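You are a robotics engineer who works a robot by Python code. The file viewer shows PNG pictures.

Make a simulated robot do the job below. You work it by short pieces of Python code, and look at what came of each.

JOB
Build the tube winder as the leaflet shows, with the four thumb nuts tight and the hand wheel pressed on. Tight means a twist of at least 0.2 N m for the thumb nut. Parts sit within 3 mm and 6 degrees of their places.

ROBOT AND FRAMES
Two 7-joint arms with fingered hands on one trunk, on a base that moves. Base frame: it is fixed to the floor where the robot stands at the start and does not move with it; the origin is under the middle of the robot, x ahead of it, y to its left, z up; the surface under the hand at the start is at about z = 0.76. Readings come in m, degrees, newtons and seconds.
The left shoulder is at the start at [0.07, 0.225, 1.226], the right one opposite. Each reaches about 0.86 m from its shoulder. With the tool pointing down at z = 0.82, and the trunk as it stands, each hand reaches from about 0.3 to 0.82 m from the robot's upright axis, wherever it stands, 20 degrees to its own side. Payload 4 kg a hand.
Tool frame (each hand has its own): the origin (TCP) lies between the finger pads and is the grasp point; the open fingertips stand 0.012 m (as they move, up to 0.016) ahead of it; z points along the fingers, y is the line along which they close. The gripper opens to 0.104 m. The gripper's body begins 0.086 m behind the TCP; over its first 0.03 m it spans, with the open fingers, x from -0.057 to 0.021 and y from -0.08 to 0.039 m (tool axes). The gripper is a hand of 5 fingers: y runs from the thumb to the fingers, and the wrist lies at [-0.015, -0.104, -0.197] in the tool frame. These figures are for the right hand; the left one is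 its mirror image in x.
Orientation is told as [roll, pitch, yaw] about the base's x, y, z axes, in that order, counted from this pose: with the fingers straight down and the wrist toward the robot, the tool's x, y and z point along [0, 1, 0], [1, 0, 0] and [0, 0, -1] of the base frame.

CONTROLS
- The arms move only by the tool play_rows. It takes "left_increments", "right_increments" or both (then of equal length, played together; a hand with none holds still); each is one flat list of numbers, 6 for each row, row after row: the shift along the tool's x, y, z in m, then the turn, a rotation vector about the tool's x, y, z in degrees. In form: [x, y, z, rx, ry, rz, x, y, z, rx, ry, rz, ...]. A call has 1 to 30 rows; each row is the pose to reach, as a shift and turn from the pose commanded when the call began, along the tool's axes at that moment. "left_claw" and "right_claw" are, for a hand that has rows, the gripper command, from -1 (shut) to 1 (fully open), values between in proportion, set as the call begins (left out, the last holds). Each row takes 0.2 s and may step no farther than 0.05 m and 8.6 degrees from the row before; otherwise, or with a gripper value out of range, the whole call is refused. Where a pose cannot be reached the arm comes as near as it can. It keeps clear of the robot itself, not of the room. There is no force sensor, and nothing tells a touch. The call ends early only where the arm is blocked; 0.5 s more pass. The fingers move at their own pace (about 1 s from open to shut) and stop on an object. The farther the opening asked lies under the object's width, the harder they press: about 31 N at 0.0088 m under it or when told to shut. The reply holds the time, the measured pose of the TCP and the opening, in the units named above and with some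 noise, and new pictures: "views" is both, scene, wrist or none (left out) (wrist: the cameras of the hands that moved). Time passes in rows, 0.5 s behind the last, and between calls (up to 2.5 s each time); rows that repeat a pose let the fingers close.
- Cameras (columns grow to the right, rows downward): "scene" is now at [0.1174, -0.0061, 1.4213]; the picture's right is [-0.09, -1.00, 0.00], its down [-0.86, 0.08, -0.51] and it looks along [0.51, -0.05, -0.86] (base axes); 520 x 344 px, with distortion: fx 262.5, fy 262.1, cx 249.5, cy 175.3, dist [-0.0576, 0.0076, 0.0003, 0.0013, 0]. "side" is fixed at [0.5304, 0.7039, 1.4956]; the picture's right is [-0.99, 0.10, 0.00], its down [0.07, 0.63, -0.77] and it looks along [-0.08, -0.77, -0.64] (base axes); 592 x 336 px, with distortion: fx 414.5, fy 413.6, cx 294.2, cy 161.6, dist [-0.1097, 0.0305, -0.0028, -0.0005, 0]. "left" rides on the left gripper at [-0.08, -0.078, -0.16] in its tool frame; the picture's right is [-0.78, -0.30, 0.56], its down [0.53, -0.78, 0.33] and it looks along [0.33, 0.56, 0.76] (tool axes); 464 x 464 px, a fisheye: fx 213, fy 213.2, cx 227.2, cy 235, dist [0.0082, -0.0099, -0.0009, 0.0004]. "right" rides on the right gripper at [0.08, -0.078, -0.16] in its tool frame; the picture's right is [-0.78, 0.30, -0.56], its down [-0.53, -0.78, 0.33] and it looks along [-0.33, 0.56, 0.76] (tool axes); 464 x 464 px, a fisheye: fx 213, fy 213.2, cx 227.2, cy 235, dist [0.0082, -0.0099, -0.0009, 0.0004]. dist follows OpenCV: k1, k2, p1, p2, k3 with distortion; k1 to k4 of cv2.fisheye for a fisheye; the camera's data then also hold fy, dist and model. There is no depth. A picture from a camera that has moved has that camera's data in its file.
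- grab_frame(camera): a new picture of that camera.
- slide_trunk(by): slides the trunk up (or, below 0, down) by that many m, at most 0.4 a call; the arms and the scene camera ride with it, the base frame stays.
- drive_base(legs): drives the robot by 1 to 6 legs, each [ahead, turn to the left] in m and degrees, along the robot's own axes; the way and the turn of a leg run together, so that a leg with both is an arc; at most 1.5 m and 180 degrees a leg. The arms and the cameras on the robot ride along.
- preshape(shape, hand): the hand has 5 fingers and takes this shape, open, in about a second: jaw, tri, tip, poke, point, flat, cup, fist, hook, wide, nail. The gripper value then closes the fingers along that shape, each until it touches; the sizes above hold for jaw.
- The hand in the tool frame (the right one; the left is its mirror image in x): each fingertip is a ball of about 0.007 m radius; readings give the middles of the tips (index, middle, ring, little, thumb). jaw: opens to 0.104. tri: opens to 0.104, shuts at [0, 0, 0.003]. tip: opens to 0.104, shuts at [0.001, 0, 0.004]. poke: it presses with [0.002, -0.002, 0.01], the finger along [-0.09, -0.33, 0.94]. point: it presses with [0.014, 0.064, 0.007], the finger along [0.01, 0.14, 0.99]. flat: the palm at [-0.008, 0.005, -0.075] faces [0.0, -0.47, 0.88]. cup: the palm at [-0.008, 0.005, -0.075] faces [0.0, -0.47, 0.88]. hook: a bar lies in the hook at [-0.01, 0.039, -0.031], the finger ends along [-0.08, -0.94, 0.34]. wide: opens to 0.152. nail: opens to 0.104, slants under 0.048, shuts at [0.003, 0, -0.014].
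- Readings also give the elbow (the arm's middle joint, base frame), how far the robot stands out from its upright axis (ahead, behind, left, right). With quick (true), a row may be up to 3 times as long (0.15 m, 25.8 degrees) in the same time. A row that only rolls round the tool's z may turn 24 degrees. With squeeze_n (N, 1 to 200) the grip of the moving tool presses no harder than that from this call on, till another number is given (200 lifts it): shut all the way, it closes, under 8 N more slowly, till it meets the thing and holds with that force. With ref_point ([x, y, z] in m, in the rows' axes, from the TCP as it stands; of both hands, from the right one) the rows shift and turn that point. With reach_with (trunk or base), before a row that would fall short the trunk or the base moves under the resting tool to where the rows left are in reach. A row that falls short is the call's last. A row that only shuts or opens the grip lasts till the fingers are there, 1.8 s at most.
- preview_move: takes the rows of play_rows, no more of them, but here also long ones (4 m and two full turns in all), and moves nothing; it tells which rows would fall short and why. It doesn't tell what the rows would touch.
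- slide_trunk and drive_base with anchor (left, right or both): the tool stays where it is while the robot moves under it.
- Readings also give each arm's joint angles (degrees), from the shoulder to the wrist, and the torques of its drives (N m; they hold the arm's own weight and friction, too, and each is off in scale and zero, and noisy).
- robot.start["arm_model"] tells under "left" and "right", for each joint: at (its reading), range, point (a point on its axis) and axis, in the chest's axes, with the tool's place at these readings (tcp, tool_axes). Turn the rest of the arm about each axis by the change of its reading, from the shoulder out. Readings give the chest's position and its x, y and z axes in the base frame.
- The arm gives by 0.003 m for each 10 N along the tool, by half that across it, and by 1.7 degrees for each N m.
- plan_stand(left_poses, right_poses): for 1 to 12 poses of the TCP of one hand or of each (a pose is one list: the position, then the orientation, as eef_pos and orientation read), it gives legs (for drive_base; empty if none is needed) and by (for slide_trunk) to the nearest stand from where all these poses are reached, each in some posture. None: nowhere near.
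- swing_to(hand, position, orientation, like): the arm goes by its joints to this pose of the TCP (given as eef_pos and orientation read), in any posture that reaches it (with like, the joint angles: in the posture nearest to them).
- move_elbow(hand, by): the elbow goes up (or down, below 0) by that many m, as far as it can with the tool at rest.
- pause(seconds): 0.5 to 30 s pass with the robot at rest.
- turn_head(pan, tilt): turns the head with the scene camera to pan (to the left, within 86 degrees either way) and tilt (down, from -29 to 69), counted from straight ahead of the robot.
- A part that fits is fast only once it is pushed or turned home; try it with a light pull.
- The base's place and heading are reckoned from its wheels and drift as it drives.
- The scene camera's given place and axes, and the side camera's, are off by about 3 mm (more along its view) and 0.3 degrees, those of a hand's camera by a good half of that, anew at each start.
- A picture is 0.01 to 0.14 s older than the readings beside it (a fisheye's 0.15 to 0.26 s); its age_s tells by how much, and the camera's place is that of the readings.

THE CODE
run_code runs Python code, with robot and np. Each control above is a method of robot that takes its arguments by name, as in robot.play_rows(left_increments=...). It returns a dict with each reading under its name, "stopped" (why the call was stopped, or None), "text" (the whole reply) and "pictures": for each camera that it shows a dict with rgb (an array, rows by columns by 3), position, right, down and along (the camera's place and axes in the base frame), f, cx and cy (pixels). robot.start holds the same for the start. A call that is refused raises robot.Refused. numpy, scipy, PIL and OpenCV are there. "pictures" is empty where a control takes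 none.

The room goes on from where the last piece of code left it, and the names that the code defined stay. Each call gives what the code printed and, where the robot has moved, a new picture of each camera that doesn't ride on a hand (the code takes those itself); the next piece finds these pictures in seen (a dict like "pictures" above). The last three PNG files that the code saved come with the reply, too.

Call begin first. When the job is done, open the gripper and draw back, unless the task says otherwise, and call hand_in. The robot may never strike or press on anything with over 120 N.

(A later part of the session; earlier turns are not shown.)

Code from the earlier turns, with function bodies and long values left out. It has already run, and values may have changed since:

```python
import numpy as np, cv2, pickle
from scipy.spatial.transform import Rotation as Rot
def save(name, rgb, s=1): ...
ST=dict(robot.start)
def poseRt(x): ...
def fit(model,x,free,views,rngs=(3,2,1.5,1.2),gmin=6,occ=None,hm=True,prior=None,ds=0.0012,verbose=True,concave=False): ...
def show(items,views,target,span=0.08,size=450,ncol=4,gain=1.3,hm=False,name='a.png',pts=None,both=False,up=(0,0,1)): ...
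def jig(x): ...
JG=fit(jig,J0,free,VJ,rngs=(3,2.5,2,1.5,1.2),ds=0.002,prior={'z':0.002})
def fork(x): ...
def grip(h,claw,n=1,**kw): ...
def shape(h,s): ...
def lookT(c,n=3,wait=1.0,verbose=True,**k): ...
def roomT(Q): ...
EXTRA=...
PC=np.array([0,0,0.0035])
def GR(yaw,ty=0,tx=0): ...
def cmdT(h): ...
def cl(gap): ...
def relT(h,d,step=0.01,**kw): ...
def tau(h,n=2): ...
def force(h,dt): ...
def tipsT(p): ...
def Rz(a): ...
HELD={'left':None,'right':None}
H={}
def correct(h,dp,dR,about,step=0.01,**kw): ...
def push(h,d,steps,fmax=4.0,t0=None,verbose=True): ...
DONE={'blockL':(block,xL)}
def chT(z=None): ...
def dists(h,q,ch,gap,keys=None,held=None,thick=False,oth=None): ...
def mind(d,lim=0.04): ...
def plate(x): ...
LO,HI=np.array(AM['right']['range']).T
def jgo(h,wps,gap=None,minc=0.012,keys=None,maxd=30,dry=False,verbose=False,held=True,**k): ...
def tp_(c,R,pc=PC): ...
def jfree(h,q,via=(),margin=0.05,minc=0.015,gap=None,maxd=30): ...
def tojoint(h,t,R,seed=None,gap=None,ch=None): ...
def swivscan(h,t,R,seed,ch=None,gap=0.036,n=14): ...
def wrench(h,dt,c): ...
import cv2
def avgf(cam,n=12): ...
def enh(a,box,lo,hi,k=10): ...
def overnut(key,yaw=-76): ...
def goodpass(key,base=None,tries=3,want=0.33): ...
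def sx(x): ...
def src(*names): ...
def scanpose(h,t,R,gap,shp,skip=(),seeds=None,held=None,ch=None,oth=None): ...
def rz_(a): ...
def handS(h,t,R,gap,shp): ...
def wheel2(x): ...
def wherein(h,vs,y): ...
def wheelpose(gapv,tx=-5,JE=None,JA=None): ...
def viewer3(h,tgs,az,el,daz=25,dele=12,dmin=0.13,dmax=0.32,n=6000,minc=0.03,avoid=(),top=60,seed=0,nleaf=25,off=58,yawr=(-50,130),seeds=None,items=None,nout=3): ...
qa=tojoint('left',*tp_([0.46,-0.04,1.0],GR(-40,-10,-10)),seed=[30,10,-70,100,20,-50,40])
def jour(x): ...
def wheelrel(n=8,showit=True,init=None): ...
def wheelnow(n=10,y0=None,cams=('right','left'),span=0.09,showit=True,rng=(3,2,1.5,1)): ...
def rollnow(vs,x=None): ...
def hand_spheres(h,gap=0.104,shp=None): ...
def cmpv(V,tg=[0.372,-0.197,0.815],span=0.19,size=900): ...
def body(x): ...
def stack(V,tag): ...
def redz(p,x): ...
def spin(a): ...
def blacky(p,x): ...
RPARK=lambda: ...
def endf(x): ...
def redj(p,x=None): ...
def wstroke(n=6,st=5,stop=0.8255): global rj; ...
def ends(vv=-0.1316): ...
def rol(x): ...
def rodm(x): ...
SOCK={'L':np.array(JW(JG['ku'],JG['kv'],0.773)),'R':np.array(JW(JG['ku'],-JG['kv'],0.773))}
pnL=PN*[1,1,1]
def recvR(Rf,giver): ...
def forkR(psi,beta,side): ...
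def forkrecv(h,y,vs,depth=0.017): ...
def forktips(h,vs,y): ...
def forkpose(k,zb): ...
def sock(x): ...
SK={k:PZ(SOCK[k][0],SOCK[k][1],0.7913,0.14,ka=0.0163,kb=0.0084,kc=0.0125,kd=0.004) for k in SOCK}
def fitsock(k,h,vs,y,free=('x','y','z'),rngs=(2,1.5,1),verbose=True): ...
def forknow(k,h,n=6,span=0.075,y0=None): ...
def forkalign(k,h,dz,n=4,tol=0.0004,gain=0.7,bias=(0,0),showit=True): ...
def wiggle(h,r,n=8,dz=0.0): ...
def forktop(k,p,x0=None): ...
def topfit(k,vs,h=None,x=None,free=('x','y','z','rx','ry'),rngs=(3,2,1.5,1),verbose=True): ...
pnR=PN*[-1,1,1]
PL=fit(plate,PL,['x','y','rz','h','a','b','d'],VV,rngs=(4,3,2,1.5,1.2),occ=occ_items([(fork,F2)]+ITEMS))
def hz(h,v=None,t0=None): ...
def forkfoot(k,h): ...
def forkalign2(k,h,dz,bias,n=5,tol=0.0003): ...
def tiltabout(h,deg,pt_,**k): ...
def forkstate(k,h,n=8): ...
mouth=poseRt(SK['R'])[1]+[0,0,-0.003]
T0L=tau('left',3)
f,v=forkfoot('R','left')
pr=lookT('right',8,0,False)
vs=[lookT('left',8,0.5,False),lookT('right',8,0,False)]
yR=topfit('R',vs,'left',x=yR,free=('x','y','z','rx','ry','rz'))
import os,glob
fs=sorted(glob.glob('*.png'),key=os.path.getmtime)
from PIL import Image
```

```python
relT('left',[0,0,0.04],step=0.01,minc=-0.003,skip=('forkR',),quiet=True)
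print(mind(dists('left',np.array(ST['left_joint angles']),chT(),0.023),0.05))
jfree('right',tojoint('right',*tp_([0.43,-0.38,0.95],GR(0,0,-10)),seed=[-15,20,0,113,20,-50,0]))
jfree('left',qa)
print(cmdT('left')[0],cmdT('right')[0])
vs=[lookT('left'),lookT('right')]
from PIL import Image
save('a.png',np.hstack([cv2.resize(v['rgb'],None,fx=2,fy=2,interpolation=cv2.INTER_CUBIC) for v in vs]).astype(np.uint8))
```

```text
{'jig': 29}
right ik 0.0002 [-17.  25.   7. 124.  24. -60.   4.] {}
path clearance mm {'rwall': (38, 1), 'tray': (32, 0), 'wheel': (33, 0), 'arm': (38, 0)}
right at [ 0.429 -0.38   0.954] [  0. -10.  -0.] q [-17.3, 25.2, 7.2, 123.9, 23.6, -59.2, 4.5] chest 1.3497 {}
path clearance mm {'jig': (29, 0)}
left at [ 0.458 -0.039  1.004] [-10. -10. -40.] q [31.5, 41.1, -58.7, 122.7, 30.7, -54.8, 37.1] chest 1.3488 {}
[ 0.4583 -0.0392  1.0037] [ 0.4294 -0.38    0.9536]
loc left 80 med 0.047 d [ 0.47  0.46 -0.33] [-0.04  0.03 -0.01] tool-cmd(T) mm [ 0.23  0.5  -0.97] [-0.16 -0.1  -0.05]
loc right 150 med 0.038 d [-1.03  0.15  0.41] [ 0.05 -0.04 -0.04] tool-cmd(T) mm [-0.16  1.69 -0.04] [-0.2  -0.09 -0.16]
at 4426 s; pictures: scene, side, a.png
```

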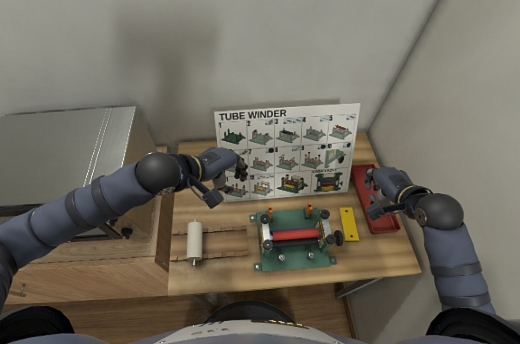

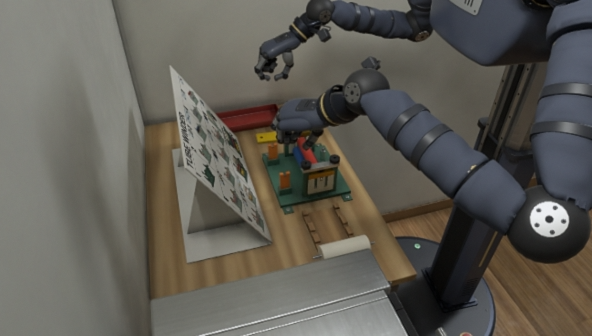

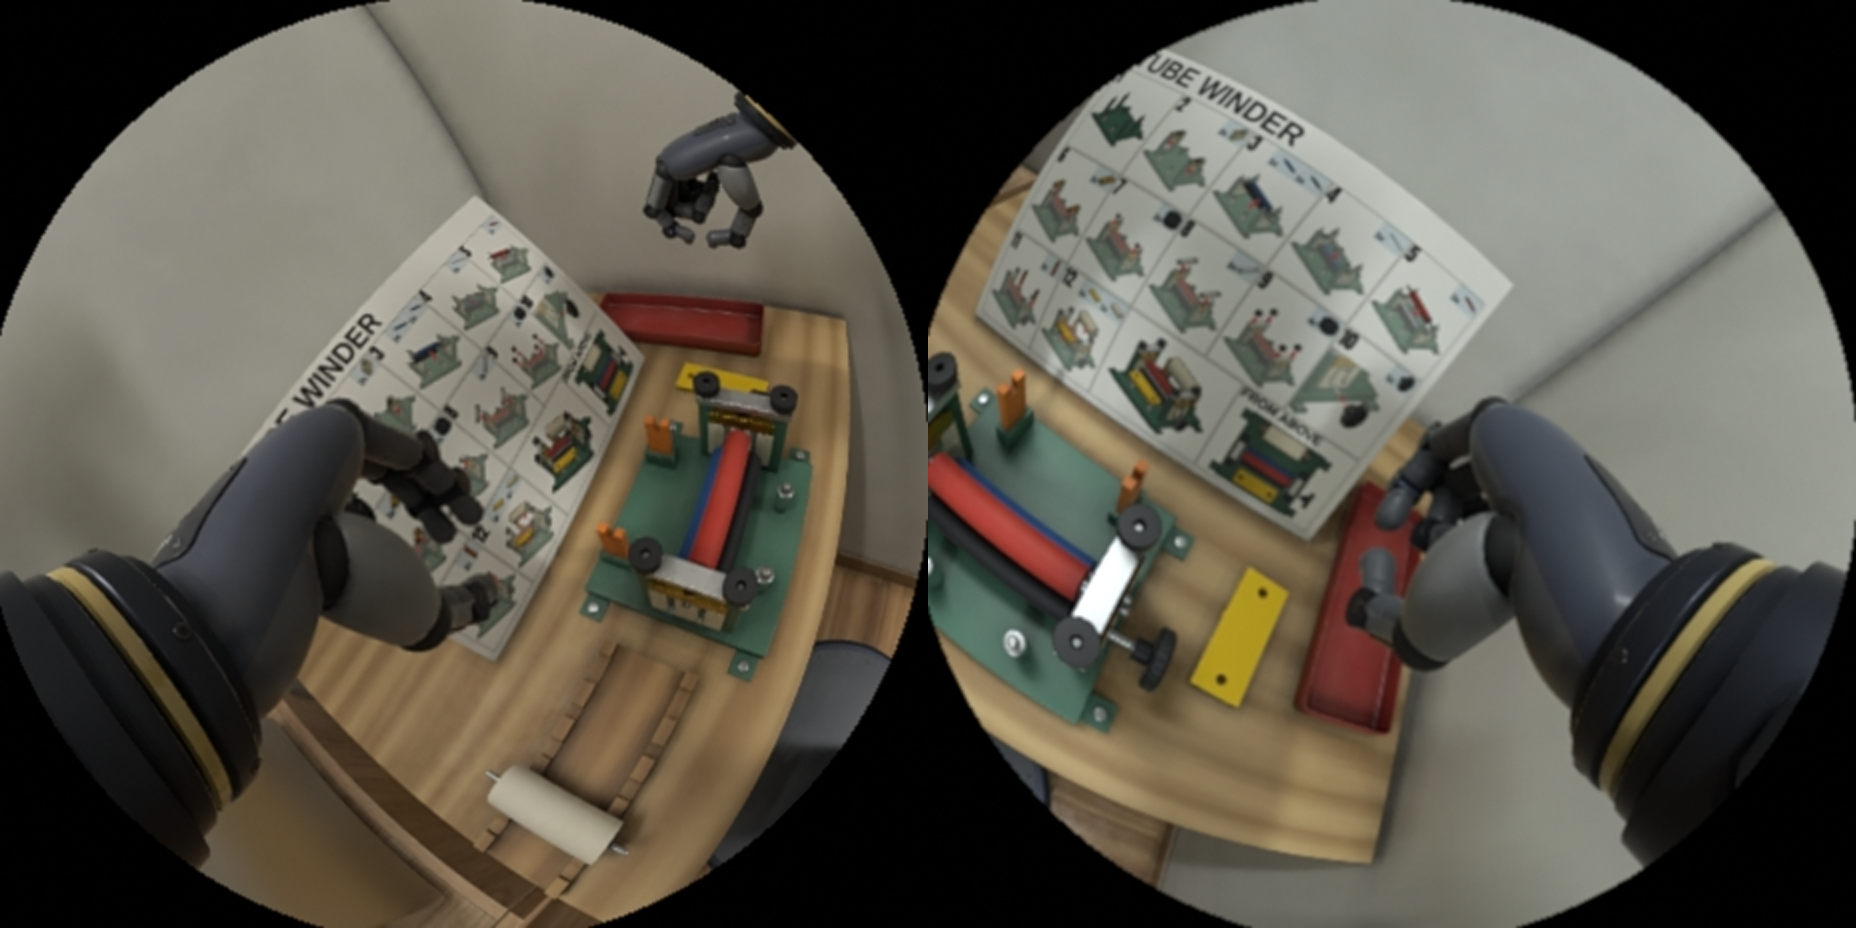

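```python
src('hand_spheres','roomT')
PP=np.array([0.324,-0.197,0.8026])
seedsL=[[31,41,-58,122,30,-54,37],[48,-5,-80,58,70,-47,-38],[45,0,-90,90,20,-50,40],[60,30,-100,80,-20,-50,-30],[20,-5,-60,110,70,-50,40]]
seedsR=[[-17,25,7,124,24,-60,4],[10,30,-35,105,0,-50,20],[10,10,20,100,20,-50,-20],[-30,30,0,130,0,-40,0]]
def chz(z):
    ch=chT(); return (ch[0]+[0,0,z-ch[0][2]],)+tuple(ch[1:])
print(chT())
for h,yaws,sd in (('right',[0],seedsR),('left',[0,-180],seedsL)):
    pn=pnL if h=='left' else pnR
    for yw in yaws:
        for z in (1.349,1.42):
            for tx in (0,15,-15):
                for ty in (0,20,-20):
                    R=GR(yw,ty,tx); t=PP+[0,0,0.012]-R@pn
                    b=scanpose(h,t,R,0.042,'nail',skip=('jig','black'),seeds=sd,ch=chz(z))
                    if b: print(h,yw,z,'tx',tx,'ty',ty,'z-axis',np.round(R[:,2],2),round(b[0],3),np.round(b[1]),b[2],b[3])
```

```text
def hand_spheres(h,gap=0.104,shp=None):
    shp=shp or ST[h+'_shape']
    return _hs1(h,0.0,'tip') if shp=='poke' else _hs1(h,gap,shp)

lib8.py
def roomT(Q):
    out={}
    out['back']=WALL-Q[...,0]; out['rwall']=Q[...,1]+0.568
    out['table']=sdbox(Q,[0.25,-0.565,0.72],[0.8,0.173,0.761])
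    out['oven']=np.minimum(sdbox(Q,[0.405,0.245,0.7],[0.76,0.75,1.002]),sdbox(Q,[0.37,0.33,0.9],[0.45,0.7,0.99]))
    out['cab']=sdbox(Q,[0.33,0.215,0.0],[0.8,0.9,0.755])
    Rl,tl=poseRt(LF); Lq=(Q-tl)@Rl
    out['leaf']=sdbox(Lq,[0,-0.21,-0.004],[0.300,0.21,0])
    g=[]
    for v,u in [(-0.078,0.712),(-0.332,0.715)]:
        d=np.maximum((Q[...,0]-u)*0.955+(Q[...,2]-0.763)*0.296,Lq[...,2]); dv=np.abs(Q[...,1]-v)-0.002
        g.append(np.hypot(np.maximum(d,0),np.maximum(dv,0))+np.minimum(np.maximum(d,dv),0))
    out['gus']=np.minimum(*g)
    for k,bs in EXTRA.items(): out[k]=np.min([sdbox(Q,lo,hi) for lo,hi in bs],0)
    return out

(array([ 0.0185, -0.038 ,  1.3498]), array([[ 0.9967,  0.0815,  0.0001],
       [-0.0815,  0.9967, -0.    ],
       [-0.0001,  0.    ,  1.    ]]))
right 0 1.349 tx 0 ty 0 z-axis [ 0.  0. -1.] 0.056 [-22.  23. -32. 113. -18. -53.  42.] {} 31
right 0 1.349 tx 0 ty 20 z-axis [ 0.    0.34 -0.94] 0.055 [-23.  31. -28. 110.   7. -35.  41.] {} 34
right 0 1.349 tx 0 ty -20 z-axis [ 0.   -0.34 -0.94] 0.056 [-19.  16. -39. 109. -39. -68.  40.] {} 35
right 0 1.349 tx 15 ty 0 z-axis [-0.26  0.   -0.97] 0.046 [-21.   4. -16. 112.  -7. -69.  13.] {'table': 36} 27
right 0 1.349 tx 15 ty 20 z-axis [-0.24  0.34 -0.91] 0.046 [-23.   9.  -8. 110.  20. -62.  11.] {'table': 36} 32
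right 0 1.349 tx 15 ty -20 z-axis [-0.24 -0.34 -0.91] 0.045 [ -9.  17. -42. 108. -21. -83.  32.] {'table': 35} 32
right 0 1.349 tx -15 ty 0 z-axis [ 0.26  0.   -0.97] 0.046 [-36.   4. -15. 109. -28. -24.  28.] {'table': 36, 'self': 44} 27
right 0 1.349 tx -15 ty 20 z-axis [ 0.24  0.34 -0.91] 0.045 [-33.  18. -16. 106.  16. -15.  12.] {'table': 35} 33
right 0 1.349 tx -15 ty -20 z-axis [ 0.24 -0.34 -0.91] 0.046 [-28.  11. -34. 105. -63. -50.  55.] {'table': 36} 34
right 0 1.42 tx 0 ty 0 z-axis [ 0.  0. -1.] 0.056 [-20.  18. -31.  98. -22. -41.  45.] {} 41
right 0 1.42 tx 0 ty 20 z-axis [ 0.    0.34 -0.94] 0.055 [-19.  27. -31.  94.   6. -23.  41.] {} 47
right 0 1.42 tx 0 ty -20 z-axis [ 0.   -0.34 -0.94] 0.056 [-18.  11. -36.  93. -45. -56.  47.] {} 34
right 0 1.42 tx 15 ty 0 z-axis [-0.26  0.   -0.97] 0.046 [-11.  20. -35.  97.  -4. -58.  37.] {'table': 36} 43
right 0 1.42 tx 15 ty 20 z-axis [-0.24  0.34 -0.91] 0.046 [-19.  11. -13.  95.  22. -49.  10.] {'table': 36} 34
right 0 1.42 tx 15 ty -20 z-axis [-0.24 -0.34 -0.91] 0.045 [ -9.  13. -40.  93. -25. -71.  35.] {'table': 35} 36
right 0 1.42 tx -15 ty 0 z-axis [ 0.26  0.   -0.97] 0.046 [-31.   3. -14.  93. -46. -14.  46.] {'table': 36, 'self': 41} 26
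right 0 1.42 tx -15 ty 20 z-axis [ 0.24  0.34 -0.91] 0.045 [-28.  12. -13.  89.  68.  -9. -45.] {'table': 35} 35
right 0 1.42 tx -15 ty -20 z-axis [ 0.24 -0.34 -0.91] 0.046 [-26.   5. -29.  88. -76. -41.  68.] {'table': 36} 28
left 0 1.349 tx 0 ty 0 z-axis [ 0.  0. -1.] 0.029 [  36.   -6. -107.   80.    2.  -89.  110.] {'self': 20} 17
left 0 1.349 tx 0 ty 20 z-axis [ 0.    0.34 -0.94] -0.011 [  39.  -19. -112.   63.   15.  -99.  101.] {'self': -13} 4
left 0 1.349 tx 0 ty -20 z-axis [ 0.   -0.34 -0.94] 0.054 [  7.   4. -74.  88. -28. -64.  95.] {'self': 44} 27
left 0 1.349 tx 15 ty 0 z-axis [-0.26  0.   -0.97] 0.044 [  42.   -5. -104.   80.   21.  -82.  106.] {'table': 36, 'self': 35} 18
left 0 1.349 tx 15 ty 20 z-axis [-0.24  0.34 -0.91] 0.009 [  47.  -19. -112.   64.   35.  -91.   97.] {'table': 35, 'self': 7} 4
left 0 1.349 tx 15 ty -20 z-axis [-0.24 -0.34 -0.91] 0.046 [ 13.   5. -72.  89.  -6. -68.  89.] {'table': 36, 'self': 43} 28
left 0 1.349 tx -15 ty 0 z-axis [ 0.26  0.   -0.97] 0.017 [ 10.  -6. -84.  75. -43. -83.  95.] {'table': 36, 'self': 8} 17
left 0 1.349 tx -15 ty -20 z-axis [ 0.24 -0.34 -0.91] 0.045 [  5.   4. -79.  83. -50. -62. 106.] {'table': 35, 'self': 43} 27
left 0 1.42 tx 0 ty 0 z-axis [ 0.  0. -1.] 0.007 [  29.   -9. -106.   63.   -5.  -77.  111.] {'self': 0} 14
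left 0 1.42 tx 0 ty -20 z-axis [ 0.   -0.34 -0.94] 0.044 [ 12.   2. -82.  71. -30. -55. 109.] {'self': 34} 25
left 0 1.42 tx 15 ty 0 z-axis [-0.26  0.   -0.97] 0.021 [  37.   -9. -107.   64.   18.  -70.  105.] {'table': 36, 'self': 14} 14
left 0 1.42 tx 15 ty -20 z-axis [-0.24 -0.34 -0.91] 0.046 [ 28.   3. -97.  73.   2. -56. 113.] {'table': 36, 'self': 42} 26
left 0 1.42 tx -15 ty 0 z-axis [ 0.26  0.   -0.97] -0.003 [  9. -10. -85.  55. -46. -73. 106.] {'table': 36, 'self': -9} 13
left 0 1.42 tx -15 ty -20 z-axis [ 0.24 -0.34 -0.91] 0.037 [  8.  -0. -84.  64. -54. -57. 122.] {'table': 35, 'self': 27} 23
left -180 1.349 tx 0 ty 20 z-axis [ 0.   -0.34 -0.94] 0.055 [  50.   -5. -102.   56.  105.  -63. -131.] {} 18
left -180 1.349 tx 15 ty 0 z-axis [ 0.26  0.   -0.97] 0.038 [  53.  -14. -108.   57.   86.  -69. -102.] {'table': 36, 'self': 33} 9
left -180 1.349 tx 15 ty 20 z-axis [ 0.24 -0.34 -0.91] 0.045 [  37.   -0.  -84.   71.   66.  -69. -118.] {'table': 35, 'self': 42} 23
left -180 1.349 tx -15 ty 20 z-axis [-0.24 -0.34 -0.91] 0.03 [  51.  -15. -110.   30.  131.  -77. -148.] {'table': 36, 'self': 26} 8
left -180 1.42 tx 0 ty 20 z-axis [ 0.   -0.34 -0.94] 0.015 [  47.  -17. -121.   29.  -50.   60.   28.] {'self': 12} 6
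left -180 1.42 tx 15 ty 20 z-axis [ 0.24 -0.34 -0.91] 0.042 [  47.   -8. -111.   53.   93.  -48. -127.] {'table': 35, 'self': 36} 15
at 4426 s; pictures: none, as the robot has not moved
```

```python
print(LO,HI)
cP=np.array([PL['x'],PL['y'],0.7685])
seedsR2=seedsR+[[-20,10,20,100,-60,-40,-60],[0,10,30,90,60,-50,-100],[-10,30,0,90,90,-40,-140],[-10,10,30,100,-80,40,60],[0,40,-30,100,-100,-40,30]]
for h,yaws,sd in (('right',[-94.6,85.4],seedsR2),('left',[-94.6],seedsL)):
    pn=pnL if h=='left' else pnR
    for yw in yaws:
        for z in (1.25,1.349,1.42):
            for ty in (0,10,-10):
                R=GR(yw,ty,0); t=cP-R@pn
                b=scanpose(h,t,R,0.05,'nail',skip=('table','plate'),seeds=sd,ch=chz(z))
                if b: print(h,yw,z,'ty',ty,'z-axis',np.round(R[:,2],2),round(b[0],3),np.round(b[1]),b[2],b[3])
print(np.round(hand_spheres('right',0.042,'nail')*1000,0))
```

```text
[ -66.  -23. -147.    2. -164. -115. -172.] [170. 147. 147. 144. 164. 115. 172.]
right -94.6 1.25 ty 0 z-axis [ 0.  0. -1.] 0.004 [  2.  -7.   4.  97. -45. -94.  80.] {'jig': 3, 'tray': -3, 'wheel': 30, 'self': 16} 16
right -94.6 1.25 ty 10 z-axis [ 0.17 -0.01 -0.98] 0.006 [ -3.  -6.   2. 102. -42. -87.  88.] {'jig': 2, 'tray': -3, 'black': 43, 'wheel': 22, 'self': 23} 17
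right -94.6 1.25 ty -10 z-axis [-0.17  0.01 -0.98] 0.002 [  8. -11.   9.  91. -50. -98.  72.] {'jig': 5, 'tray': -4, 'wheel': 34, 'self': 3} 12
right -94.6 1.349 ty 0 z-axis [ 0.  0. -1.] 0.006 [  3.  -5.   4.  77. -43. -81.  93.] {'jig': 3, 'tray': -3, 'wheel': 30, 'self': 24} 18
right -94.6 1.349 ty 10 z-axis [ 0.17 -0.01 -0.98] 0.006 [ -2.  -5.   3.  82. -44. -72. 100.] {'jig': 2, 'tray': -3, 'black': 43, 'wheel': 22, 'self': 25} 18
right -94.6 1.349 ty -10 z-axis [-0.17  0.01 -0.98] 0.005 [  9.  -5.   5.  70. 137.  88. -92.] {'jig': 5, 'tray': -4, 'wheel': 34, 'self': 23} 18
right -94.6 1.42 ty 0 z-axis [ 0.  0. -1.] 0.007 [  8.  -2.   1.  57. -42. -71. 105.] {'jig': 3, 'tray': -3, 'wheel': 30, 'self': 32} 21
right -94.6 1.42 ty 10 z-axis [ 0.17 -0.01 -0.98] 0.006 [  3.  -4.   4.  63. -48. -62. 111.] {'jig': 2, 'tray': -3, 'black': 43, 'wheel': 22, 'self': 27} 19
right -94.6 1.42 ty -10 z-axis [-0.17  0.01 -0.98] 0.006 [ 15.  -2.   2.  49. -41. -77. 100.] {'jig': 5, 'tray': -4, 'wheel': 34, 'self': 31} 21
right 85.4 1.25 ty 0 z-axis [ 0.  0. -1.] 0.013 [ 11.  39. -14.  79.  77. -83. -90.] {'rwall': 37, 'jig': 36, 'tray': 3, 'black': 45, 'wheel': 22} 32
right 85.4 1.25 ty 10 z-axis [-0.17  0.01 -0.98] 0.013 [ 17.  34. -13.  71.  73. -94. -88.] {'rwall': 35, 'jig': 37, 'tray': 3, 'wheel': 28} 21
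right 85.4 1.25 ty -10 z-axis [ 0.17 -0.01 -0.98] 0.013 [  6.  46. -19.  86.  84. -68. -94.] {'rwall': 11, 'jig': 35, 'tray': 3, 'black': 38, 'wheel': 16} 47
right 85.4 1.349 ty 0 z-axis [ 0.  0. -1.] 0.013 [  20.   38.  -35.   57.   89.  -67. -105.] {'rwall': 38, 'jig': 36, 'tray': 3, 'black': 45, 'wheel': 22} 48
right 85.4 1.349 ty 10 z-axis [-0.17  0.01 -0.98] 0.013 [  26.   32.  -31.   45.   82.  -78. -103.] {'rwall': 35, 'jig': 37, 'tray': 3, 'wheel': 28} 37
right 85.4 1.349 ty -10 z-axis [ 0.17 -0.01 -0.98] 0.013 [  17.   45.  -43.   65.   99.  -53. -110.] {'rwall': 18, 'jig': 35, 'tray': 3, 'black': 38, 'wheel': 16} 62
right 85.4 1.42 ty 0 z-axis [ 0.  0. -1.] 0.013 [  27.   11.   33.   27.   25.  -78. -133.] {'rwall': 38, 'jig': 36, 'tray': 3, 'black': 44, 'wheel': 22} 25
right 85.4 1.42 ty -10 z-axis [ 0.17 -0.01 -0.98] 0.013 [  15.   20.   -0.   41.   64.  -69. -129.] {'rwall': 40, 'jig': 35, 'tray': 3, 'black': 38, 'wheel': 16} 39
[[  14.   33.  -80.    9.]
 [  12.   40.  -69.    9.]
 [  11.   47.  -58.    9.]
 [  10.   54.  -46.    9.]
 [   8.   61.  -35.    8.]
 [   8.   61.  -35.    8.]
 [   7.   56.  -29.    8.]
 [   6.   51.  -22.    8.]
 [   4.   46.  -16.    8.]
 [   4.   46.  -16.    8.]
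 [   3.   37.  -15.    7.]
 [   2.   28.  -14.    7.]
 [  -6.   36.  -82.    9.]
 [  -7.   35.  -69.    9.]
 [  -8.   34.  -56.    9.]
 [  -9.   34.  -42.    9.]
 [ -10.   33.  -29.    8.]
 [ -10.   33.  -29.    8.]
 [ -10.   23.  -30.    8.]
 [  -9.   13.  -32.    8.]
 [  -9.    3.  -33.    8.]
 [  -9.    3.  -33.    8.]
 [  -9.   -0.  -40.    7.]
 [  -9.   -4.  -48.    7.]
 [ -26.   32.  -80.    9.]
 [ -27.   30.  -68.    9.]
 [ -28.   29.  -57.    9.]
 [ -28.   28.  -46.    9.]
 [ -29.   26.  -34.    8.]
 [ -29.   26.  -34.    8.]
 [ -28.   16.  -36.    8.]
 [ -26.    7.  -38.    8.]
 [ -25.   -3.  -40.    8.]
 [ -25.   -3.  -40.    8.]
 [ -25.   -5.  -48.    7.]
 [ -25.   -7.  -56.    7.]
 [ -47.   20.  -83.    9.]
 [ -47.   19.  -73.    9.]
 [ -46.   18.  -63.    9.]
 [ -46.   16.  -53.    9.]
 [ -46.   15.  -43.    8.]
 [ -46.   15.  -43.    8.]
 [ -44.    8.  -44.    8.]
 [ -42.    2.  -46.    8.]
 [ -40.   -5.  -47.    8.]
 [ -40.   -5.  -47.    8.]
 [ -38.   -7.  -54.    7.]
 [ -36.   -8.  -62.    7.]
 [   4.  -28.  -95.   14.]
 [   4.  -30.  -82.   14.]
 [   4.  -32.  -70.   15.]
 [   3.  -48.  -50.   10.]
 [   3.  -49.  -42.   10.]
 [   2.  -49.  -34.    9.]
 [   2.  -50.  -26.    8.]
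 [   1.  -50.  -18.    8.]
 [   1.  -50.  -18.    8.]
 [   0.  -39.  -16.    8.]
 [   0.  -28.  -14.    7.]
 [   9.   22.  -86.   14.]
 [   7.    8.  -92.   14.]
 [   5.   -6.  -99.   15.]
 [   4.  -20. -105.   15.]
 [   2.  -34. -112.   16.]
 [   0.  -48. -118.   16.]
 [ -16.   22.  -88.   14.]
 [ -16.    8.  -94.   14.]
 [ -16.   -6. -101.   15.]
 [ -15.  -20. -107.   15.]
 [ -15.  -34. -114.   16.]
 [ -15.  -48. -120.   16.]
 [ -43.   10.  -88.   14.]
 [ -40.   -2.  -94.   14.]
 [ -37.  -13. -100.   15.]
 [ -34.  -25. -106.   15.]
 [ -31.  -36. -112.   16.]
 [ -28.  -48. -118.   16.]
 [ -15.  -60. -140.   33.]
 [ -15.  -69. -152.   33.]
 [ -15.  -78. -163.   33.]
 [ -15. -104. -197.   39.]
 [  84.  -86. -169.   21.]
 [  52.  -80. -172.   16.]]
at 4426 s; pictures: none, as the robot has not moved
```

```python
for s in ('tri','tip'):
    S=hand_spheres('right',0.042,s); print(s,'index',np.round(S[:12]*1000).astype(int).tolist()); print('  middle',np.round(S[12:24]*1000).astype(int).tolist()); print('  thumb',np.round(S[48:59]*1000).astype(int).tolist())
for k in ('black','red','blue','rod'): print(k,{a:round(float(b),4) for a,b in DONE[k][1].items()} if isinstance(DONE[k],tuple) else DONE[k])
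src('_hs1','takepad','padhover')
```

```text
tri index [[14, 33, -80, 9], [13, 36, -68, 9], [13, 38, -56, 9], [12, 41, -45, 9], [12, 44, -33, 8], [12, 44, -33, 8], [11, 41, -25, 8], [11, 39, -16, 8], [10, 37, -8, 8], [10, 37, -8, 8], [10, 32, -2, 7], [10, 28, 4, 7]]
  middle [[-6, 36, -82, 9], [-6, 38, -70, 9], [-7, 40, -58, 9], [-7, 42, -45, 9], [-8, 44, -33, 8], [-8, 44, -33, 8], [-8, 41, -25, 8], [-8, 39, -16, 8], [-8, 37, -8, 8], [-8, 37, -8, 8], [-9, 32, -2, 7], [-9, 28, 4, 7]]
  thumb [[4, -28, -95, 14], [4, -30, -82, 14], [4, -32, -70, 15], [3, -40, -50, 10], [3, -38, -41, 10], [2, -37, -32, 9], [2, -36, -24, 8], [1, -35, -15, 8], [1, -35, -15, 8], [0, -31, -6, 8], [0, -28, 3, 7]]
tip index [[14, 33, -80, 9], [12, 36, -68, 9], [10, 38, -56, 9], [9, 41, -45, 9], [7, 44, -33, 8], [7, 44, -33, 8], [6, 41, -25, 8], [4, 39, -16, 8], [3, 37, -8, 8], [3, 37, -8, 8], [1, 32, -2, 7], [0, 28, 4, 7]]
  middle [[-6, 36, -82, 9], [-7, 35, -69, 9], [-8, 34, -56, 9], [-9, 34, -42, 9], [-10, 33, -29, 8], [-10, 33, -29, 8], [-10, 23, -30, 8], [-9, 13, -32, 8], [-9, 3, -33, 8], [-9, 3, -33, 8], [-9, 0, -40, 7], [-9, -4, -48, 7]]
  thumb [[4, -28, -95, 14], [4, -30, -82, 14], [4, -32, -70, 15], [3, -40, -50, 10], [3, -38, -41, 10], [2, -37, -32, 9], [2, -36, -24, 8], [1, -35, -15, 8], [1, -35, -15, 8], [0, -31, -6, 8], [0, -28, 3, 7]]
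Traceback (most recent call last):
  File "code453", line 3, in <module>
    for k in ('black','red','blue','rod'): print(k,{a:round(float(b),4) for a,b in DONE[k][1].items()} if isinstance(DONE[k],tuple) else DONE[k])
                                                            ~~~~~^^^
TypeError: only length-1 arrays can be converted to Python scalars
at 4426 s; pictures: none, as the robot has not moved
```

```python
for k in ('black','red','blue','rod'): print(k,DONE[k])
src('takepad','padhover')
def rollclr(C,r):
    db=np.hypot(C[:,0]-0.3645,C[:,2]-0.802)-0.0118-r; dr=np.hypot(C[:,0]-0.378,C[:,2]-0.8284)-0.0118-r
    return round(db.min()*1000,1),round(dr.min()*1000,1)
for s,gap in (('tri',0.042),('tri',0.048),('nail',0.042)):
  S=hand_spheres('right',gap,s); pc=np.array([0,0,0.0035]) if s=='tri' else pnR
  for flip in (0,180):
    for tilt in (0,10,15,20,25):
        row=[]
        for dz in (0,0.002,0.004,0.006,0.009):
            Rp=Rot.from_euler('y',-tilt,degrees=True).as_matrix(); R=Rp@GR(flip,0,0)
            t=PP+[0,0,dz]+Rp@[0,0,0.0065]-R@pc; row.append(rollclr(S[:,:3]@R.T+t,S[:,3]))
        print(s,gap,flip,tilt,row)
```

```text
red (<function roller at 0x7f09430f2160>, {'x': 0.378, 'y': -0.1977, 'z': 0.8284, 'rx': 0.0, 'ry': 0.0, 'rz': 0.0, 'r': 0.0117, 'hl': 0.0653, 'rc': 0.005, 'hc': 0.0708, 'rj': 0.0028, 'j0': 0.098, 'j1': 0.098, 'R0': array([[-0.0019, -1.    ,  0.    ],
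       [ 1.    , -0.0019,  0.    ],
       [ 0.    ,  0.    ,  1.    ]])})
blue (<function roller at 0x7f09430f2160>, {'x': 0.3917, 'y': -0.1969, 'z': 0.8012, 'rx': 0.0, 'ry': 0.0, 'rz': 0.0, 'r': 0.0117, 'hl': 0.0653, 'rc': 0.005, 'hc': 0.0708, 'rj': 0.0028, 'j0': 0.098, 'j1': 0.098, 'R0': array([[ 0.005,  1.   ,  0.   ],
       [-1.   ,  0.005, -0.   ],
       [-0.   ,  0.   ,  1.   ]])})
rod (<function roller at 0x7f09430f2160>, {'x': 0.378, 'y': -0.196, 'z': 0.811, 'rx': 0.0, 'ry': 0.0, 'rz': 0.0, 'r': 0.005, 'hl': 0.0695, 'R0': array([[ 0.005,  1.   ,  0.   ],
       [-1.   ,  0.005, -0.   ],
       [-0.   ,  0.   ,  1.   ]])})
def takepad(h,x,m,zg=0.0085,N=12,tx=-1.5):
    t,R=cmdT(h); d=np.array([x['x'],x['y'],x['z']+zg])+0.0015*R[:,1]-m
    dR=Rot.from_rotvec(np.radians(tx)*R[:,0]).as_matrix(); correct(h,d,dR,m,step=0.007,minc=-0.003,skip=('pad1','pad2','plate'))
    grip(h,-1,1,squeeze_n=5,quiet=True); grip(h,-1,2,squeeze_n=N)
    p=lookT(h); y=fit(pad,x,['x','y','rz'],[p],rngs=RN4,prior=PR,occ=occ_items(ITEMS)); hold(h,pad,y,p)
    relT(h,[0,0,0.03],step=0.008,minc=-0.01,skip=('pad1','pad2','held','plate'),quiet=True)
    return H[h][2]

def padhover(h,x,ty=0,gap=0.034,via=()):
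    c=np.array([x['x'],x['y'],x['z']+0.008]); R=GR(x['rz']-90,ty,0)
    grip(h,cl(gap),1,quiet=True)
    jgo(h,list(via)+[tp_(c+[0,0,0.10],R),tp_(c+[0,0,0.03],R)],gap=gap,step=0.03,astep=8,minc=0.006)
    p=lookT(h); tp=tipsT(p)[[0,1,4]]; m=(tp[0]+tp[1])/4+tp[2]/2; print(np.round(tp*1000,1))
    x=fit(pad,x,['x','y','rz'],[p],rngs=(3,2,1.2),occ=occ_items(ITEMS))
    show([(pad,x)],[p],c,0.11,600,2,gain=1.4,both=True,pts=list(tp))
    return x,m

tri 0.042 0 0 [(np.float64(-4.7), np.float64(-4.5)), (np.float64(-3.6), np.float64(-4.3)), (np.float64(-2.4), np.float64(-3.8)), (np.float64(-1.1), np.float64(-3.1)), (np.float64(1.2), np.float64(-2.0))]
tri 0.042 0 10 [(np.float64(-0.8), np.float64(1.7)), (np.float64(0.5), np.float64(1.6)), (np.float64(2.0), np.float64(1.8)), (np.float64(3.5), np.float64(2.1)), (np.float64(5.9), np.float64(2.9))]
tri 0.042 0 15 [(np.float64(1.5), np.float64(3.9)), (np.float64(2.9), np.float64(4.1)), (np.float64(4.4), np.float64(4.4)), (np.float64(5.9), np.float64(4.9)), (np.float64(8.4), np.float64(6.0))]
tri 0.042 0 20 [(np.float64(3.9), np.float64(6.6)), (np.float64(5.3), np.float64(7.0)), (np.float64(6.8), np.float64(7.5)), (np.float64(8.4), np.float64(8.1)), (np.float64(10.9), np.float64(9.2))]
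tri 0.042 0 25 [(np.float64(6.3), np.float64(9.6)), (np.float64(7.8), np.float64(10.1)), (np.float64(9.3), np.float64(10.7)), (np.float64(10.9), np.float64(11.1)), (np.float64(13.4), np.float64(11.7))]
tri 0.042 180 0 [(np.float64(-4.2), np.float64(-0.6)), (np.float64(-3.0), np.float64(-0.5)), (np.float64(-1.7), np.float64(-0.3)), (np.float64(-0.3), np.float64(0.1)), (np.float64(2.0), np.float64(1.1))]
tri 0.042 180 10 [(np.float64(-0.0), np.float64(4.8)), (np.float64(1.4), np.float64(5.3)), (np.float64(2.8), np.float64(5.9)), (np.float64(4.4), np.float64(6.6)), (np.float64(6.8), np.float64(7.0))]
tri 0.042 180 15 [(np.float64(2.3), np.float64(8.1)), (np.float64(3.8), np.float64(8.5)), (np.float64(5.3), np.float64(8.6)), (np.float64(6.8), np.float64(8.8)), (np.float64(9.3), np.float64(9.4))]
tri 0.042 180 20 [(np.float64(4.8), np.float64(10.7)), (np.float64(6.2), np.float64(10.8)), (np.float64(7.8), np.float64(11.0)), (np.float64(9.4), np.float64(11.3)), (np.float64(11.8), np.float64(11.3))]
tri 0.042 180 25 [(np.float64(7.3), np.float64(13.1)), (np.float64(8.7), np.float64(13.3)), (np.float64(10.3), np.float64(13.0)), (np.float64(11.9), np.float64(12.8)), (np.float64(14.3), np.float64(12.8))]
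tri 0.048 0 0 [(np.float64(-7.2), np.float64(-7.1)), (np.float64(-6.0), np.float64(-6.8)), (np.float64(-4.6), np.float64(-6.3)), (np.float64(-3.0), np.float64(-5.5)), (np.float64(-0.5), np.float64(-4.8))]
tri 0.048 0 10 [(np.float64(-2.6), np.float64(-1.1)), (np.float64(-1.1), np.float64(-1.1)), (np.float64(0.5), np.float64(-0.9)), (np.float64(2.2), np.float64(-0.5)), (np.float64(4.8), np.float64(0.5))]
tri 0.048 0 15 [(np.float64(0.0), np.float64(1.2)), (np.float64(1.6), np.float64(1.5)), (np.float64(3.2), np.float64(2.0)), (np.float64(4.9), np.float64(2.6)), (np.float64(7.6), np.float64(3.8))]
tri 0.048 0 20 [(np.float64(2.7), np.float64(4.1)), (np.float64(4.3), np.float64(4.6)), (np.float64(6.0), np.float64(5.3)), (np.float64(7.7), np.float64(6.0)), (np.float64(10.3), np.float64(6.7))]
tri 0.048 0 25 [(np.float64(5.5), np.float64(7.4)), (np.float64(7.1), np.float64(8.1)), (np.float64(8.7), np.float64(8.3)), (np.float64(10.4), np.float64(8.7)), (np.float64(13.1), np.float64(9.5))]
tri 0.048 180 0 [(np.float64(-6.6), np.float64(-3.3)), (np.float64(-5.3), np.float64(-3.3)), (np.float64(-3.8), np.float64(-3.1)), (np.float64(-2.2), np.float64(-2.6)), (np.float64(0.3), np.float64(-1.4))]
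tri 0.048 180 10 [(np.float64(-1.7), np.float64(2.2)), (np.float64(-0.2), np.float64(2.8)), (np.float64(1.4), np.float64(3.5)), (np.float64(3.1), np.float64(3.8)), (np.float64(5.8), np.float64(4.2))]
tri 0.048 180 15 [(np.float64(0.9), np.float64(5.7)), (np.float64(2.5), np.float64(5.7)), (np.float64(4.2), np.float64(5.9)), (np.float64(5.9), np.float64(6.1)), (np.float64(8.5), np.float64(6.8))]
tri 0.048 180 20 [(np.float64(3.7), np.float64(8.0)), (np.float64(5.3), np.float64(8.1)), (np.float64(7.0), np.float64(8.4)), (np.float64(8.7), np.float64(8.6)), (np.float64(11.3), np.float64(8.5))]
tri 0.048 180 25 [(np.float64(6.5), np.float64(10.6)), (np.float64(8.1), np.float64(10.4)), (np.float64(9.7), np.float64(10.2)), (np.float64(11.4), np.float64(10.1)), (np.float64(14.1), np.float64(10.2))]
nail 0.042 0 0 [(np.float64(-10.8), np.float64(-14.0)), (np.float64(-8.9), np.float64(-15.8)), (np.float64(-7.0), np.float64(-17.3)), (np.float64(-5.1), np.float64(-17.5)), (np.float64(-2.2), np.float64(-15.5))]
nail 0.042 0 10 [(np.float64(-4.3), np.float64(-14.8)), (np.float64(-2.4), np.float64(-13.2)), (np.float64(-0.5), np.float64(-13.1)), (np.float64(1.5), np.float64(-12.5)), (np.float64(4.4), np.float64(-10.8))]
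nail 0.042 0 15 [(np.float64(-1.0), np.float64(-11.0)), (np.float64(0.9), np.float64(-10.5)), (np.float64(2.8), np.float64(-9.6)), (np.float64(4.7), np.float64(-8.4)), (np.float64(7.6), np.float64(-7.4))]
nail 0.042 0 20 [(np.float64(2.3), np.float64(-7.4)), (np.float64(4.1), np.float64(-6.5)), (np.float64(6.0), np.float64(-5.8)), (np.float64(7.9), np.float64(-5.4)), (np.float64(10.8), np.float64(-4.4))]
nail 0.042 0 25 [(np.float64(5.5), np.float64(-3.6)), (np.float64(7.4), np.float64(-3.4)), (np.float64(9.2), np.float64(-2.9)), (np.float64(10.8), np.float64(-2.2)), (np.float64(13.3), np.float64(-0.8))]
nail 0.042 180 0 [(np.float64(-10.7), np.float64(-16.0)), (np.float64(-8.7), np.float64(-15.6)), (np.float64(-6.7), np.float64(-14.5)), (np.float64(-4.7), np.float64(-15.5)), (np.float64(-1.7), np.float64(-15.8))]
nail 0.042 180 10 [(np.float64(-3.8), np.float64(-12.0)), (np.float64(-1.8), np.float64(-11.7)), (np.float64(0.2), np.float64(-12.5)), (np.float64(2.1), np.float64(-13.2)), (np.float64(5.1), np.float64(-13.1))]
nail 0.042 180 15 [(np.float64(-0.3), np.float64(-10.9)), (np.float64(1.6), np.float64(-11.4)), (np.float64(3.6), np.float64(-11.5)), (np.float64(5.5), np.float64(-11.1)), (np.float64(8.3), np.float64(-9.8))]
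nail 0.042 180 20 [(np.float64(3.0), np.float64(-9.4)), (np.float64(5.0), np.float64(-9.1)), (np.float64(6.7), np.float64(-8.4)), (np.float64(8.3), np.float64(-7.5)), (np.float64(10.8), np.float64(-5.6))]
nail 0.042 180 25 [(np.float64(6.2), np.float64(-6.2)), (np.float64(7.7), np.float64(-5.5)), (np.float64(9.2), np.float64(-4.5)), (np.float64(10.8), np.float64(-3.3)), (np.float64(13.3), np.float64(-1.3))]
at 4426 s; pictures: none, as the robot has not moved
```

```python
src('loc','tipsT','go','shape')
for gap in (0.052,0.042):
  for yw in (-94.6,):
    for ty in (0,):
      for du in (0,0.005):
        R=GR(yw,ty,0); t=np.array([PL['x']+du,PL['y'],0.768])-R@PC
        S=hand_spheres('right',gap,'tri'); C=S[:,:3]@R.T+t; rm=roomT(C)
        print(gap,du,{k:(int((v-S[:,3]).argmin()),round((v-S[:,3]).min()*1000)) for k,v in rm.items() if (v-S[:,3]).min()<0.04})
        for z in (1.349,1.42):
            b=scanpose('right',t,R,gap,'tri',skip=('table','plate'),seeds=[[3,-5,4,77,-43,-81,93]],ch=chz(z)); print('  ',z,round(b[0],3),np.round(b[1]),b[2],b[3])
print(swivscan('right',t,R,[3,-5,4,77,-43,-81,93]))
```

```text
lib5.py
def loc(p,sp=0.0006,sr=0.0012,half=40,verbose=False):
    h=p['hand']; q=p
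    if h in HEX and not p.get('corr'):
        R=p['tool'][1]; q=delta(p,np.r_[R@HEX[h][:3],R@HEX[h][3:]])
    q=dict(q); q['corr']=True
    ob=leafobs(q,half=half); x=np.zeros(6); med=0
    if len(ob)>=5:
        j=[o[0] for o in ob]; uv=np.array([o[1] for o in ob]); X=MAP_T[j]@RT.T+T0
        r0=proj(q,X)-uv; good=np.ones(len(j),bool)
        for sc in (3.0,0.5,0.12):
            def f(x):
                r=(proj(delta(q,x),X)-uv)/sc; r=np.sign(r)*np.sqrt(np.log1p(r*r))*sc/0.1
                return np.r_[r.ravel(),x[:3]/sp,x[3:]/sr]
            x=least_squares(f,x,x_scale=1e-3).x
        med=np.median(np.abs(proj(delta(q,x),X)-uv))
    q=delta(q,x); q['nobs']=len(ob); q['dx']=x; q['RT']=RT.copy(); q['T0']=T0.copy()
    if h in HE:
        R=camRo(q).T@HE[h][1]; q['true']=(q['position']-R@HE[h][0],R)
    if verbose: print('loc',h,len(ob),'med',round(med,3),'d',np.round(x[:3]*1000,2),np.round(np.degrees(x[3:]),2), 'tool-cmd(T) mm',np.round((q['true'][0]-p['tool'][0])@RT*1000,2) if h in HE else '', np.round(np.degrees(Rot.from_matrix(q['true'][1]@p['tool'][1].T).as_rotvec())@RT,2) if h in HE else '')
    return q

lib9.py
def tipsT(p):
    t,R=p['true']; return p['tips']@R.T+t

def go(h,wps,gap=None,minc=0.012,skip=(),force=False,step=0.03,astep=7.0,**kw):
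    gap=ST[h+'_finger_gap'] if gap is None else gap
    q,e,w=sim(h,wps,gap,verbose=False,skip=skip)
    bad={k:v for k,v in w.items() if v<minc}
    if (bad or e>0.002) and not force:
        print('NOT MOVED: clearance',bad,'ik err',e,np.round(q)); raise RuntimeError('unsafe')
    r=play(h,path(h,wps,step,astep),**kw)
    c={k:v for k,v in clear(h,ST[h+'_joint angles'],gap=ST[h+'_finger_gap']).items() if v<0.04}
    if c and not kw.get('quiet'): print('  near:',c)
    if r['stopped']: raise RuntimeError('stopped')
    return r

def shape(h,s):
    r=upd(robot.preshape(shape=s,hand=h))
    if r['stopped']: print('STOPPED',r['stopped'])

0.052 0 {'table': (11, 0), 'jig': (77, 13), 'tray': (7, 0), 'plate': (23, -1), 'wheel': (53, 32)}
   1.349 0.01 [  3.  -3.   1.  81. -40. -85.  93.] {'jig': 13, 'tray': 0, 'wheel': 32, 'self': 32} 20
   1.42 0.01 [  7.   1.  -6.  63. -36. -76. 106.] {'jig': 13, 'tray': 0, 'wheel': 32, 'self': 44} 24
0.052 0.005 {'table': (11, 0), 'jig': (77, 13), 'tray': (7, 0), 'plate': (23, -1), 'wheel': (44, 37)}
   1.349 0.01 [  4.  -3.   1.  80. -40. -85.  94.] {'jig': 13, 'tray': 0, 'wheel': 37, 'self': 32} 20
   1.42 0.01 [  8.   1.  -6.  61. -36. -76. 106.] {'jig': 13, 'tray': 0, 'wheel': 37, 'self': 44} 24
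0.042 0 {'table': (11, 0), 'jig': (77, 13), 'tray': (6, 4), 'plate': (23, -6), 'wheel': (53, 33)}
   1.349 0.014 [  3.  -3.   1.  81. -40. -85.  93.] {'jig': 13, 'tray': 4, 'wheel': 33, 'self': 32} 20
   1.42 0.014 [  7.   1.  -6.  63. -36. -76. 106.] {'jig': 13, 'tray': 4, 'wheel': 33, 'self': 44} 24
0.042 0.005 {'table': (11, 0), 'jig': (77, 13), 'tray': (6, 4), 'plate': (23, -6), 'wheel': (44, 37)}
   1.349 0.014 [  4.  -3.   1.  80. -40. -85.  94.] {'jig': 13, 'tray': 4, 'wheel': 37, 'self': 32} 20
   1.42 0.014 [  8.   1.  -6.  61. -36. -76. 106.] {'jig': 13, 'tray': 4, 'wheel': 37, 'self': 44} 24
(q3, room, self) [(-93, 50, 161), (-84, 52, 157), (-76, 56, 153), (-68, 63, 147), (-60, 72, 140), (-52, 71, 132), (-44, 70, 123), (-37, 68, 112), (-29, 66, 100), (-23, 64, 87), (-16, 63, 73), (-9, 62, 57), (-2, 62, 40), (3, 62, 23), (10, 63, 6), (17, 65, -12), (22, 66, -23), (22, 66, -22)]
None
at 4426 s; pictures: none, as the robot has not moved
```

```python
shape('right','tri'); grip('right',cl(0.052),1,quiet=True); print(ST['right_finger_gap'])
Rg=GR(PL['rz']-90,0,0); cP=np.array([PL['x'],PL['y'],0.768])
q=tojoint('right',*tp_(cP+[0,0.004,0.10],Rg),seed=[3,-3,1,81,-40,-85,93])
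jfree('right',q)
jgo('right',[tp_(cP+[0,0.006,0.035],Rg)],step=0.03,astep=8,minc=0.008)
p=lookT('right'); tp=tipsT(p)[[0,1,4]]; print(np.round(tp*1000,1))
x=fit(plate,PL,['x','y','rz'],[p],rngs=(4,3,2,1.2))
show([(plate,x)],[p],cP,0.18,700,2,gain=1.4,both=True,pts=list(tp))
```

```text
0.0509
right ik 0.0 [   3.   -1.   -3.   99.  -38. -101.   84.] {'self': 38}
path clearance mm {'self': (38, 15)}
right at [ 0.42  -0.382  0.872] [ -0.   -0.  -94.6] q [2.9, -0.6, -2.9, 99.7, -38.2, -101.4, 84.5] chest 1.3493 {}
path clearance mm {'table': (34, 2), 'jig': (35, 2), 'tray': (21, 2), 'plate': (27, 2), 'wheel': (32, 2), 'self': (38, 0)}
  end q [  3.   2.  -6.  88. -35. -94.  94.] elbow [ 0.104 -0.28   1.021] ik 0.0
right at [ 0.42  -0.38   0.807] [ -0.   -0.  -94.6] q [2.4, -0.3, -3.6, 88.2, -37.2, -92.5, 92.4] chest 1.3486 {'tray': 22, 'plate': 27}
loc right 12 med 0.053 d [ 1.25 -0.75  1.89] [-0.06 -0.02  0.03] tool-cmd(T) mm [ 0.57  0.83 -0.05] [ 0.   -0.03  0.08]
[[ 426.7 -412.3  803. ]
 [ 409.8 -411.9  802.5]
 [ 423.  -345.4  803.5]]
fit n 299 med 0.1 x=420.35(0.13) y=-386.06(0.10) rz=-4.56(0.18)
at 4434 s; pictures: scene, side, a.png
```

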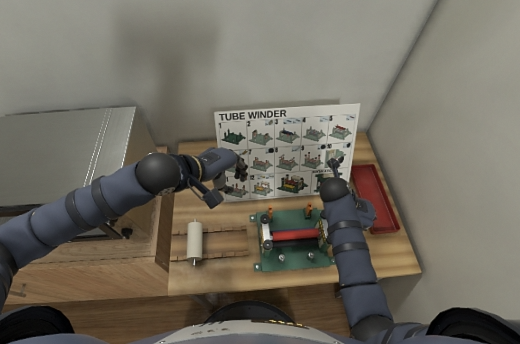

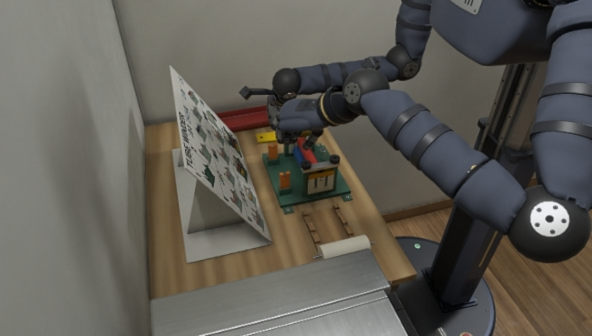

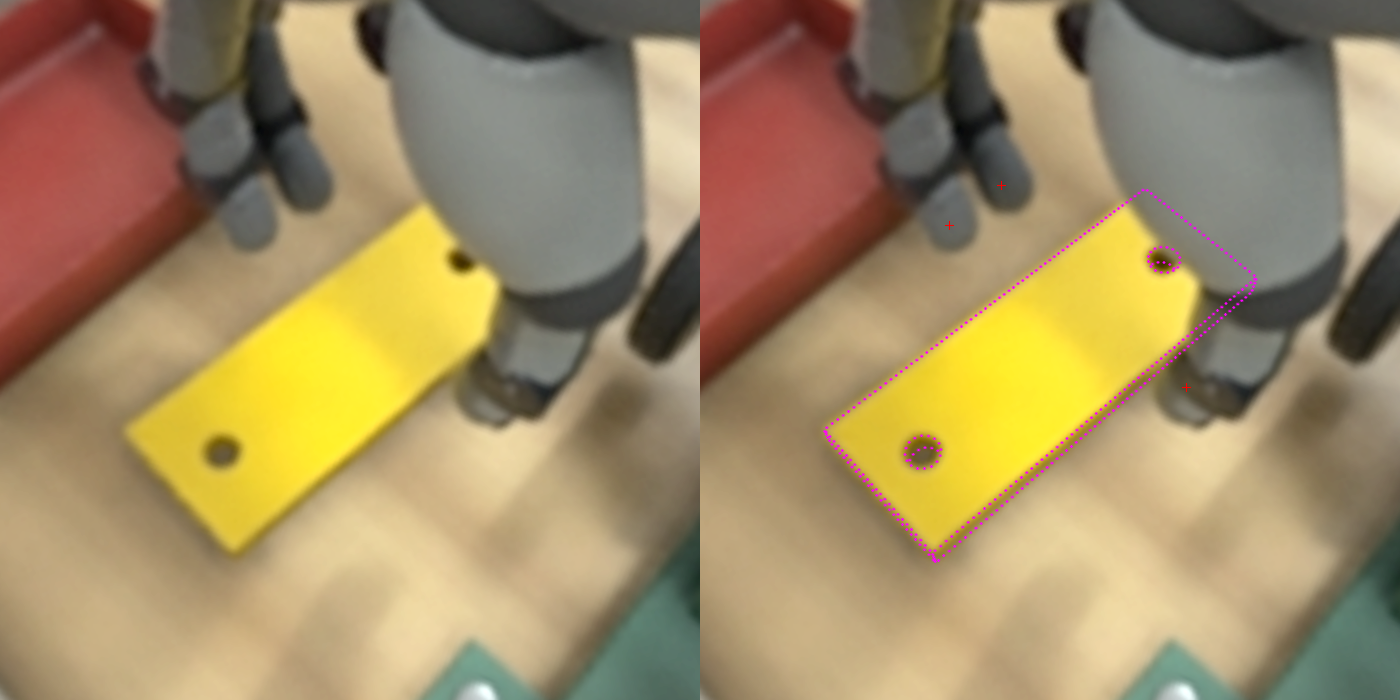

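```python
PL=x
def tri3(p):
    tp=tipsT(p)[[0,1,4]]; m=(tp[0]+tp[1])/4+tp[2]/2; n=np.cross(tp[1]-tp[0],tp[2]-tp[0]); n/=np.linalg.norm(n)*np.sign(n[2]); return tp,m,n
tp,m,n=tri3(p); ax=np.cross(n,[0,0,1]); print('tilt',np.degrees(ax))
ax=np.clip(ax,-np.radians(1.2),np.radians(1.2))
tg=np.array([PL['x'],PL['y']+0.003,0.768+0.012])
correct('right',tg-m,Rot.from_rotvec(ax).as_matrix(),m,step=0.007,minc=-0.002,skip=('plate',))
p=lookT('right'); tp,m,n=tri3(p); print(np.round(tp*1000,1),np.round(m*1000,1))
x=fit(plate,PL,['x','y','rz','h','ri','b','a','d'],[p],rngs=(3,2,1.2))
show([(plate,x)],[p],cP,0.15,700,2,gain=1.4,both=True,pts=list(tp))
```

```text
tilt [-0.5061  1.3978  0.    ]
loc right 11 med 0.098 d [ 0.36 -0.26  0.34] [-0.01 -0.01  0.02] tool-cmd(T) mm [0.93 0.77 0.39] [-0.08 -0.09  0.09]
[[ 426.8 -416.6  780.5]
 [ 409.9 -416.3  780.4]
 [ 423.1 -349.7  780.4]] [ 420.7 -383.1  780.5]
fit n 282 med 0.08 x=419.27(2.88) y=-389.43(0.35) rz=-4.49(0.20) h=3.04(0.60) ri=4.46(0.16) b=21.84(0.13) a=55.94(2.89) d=41.37(2.89)
at 4436 s; pictures: scene, side, a.png
```

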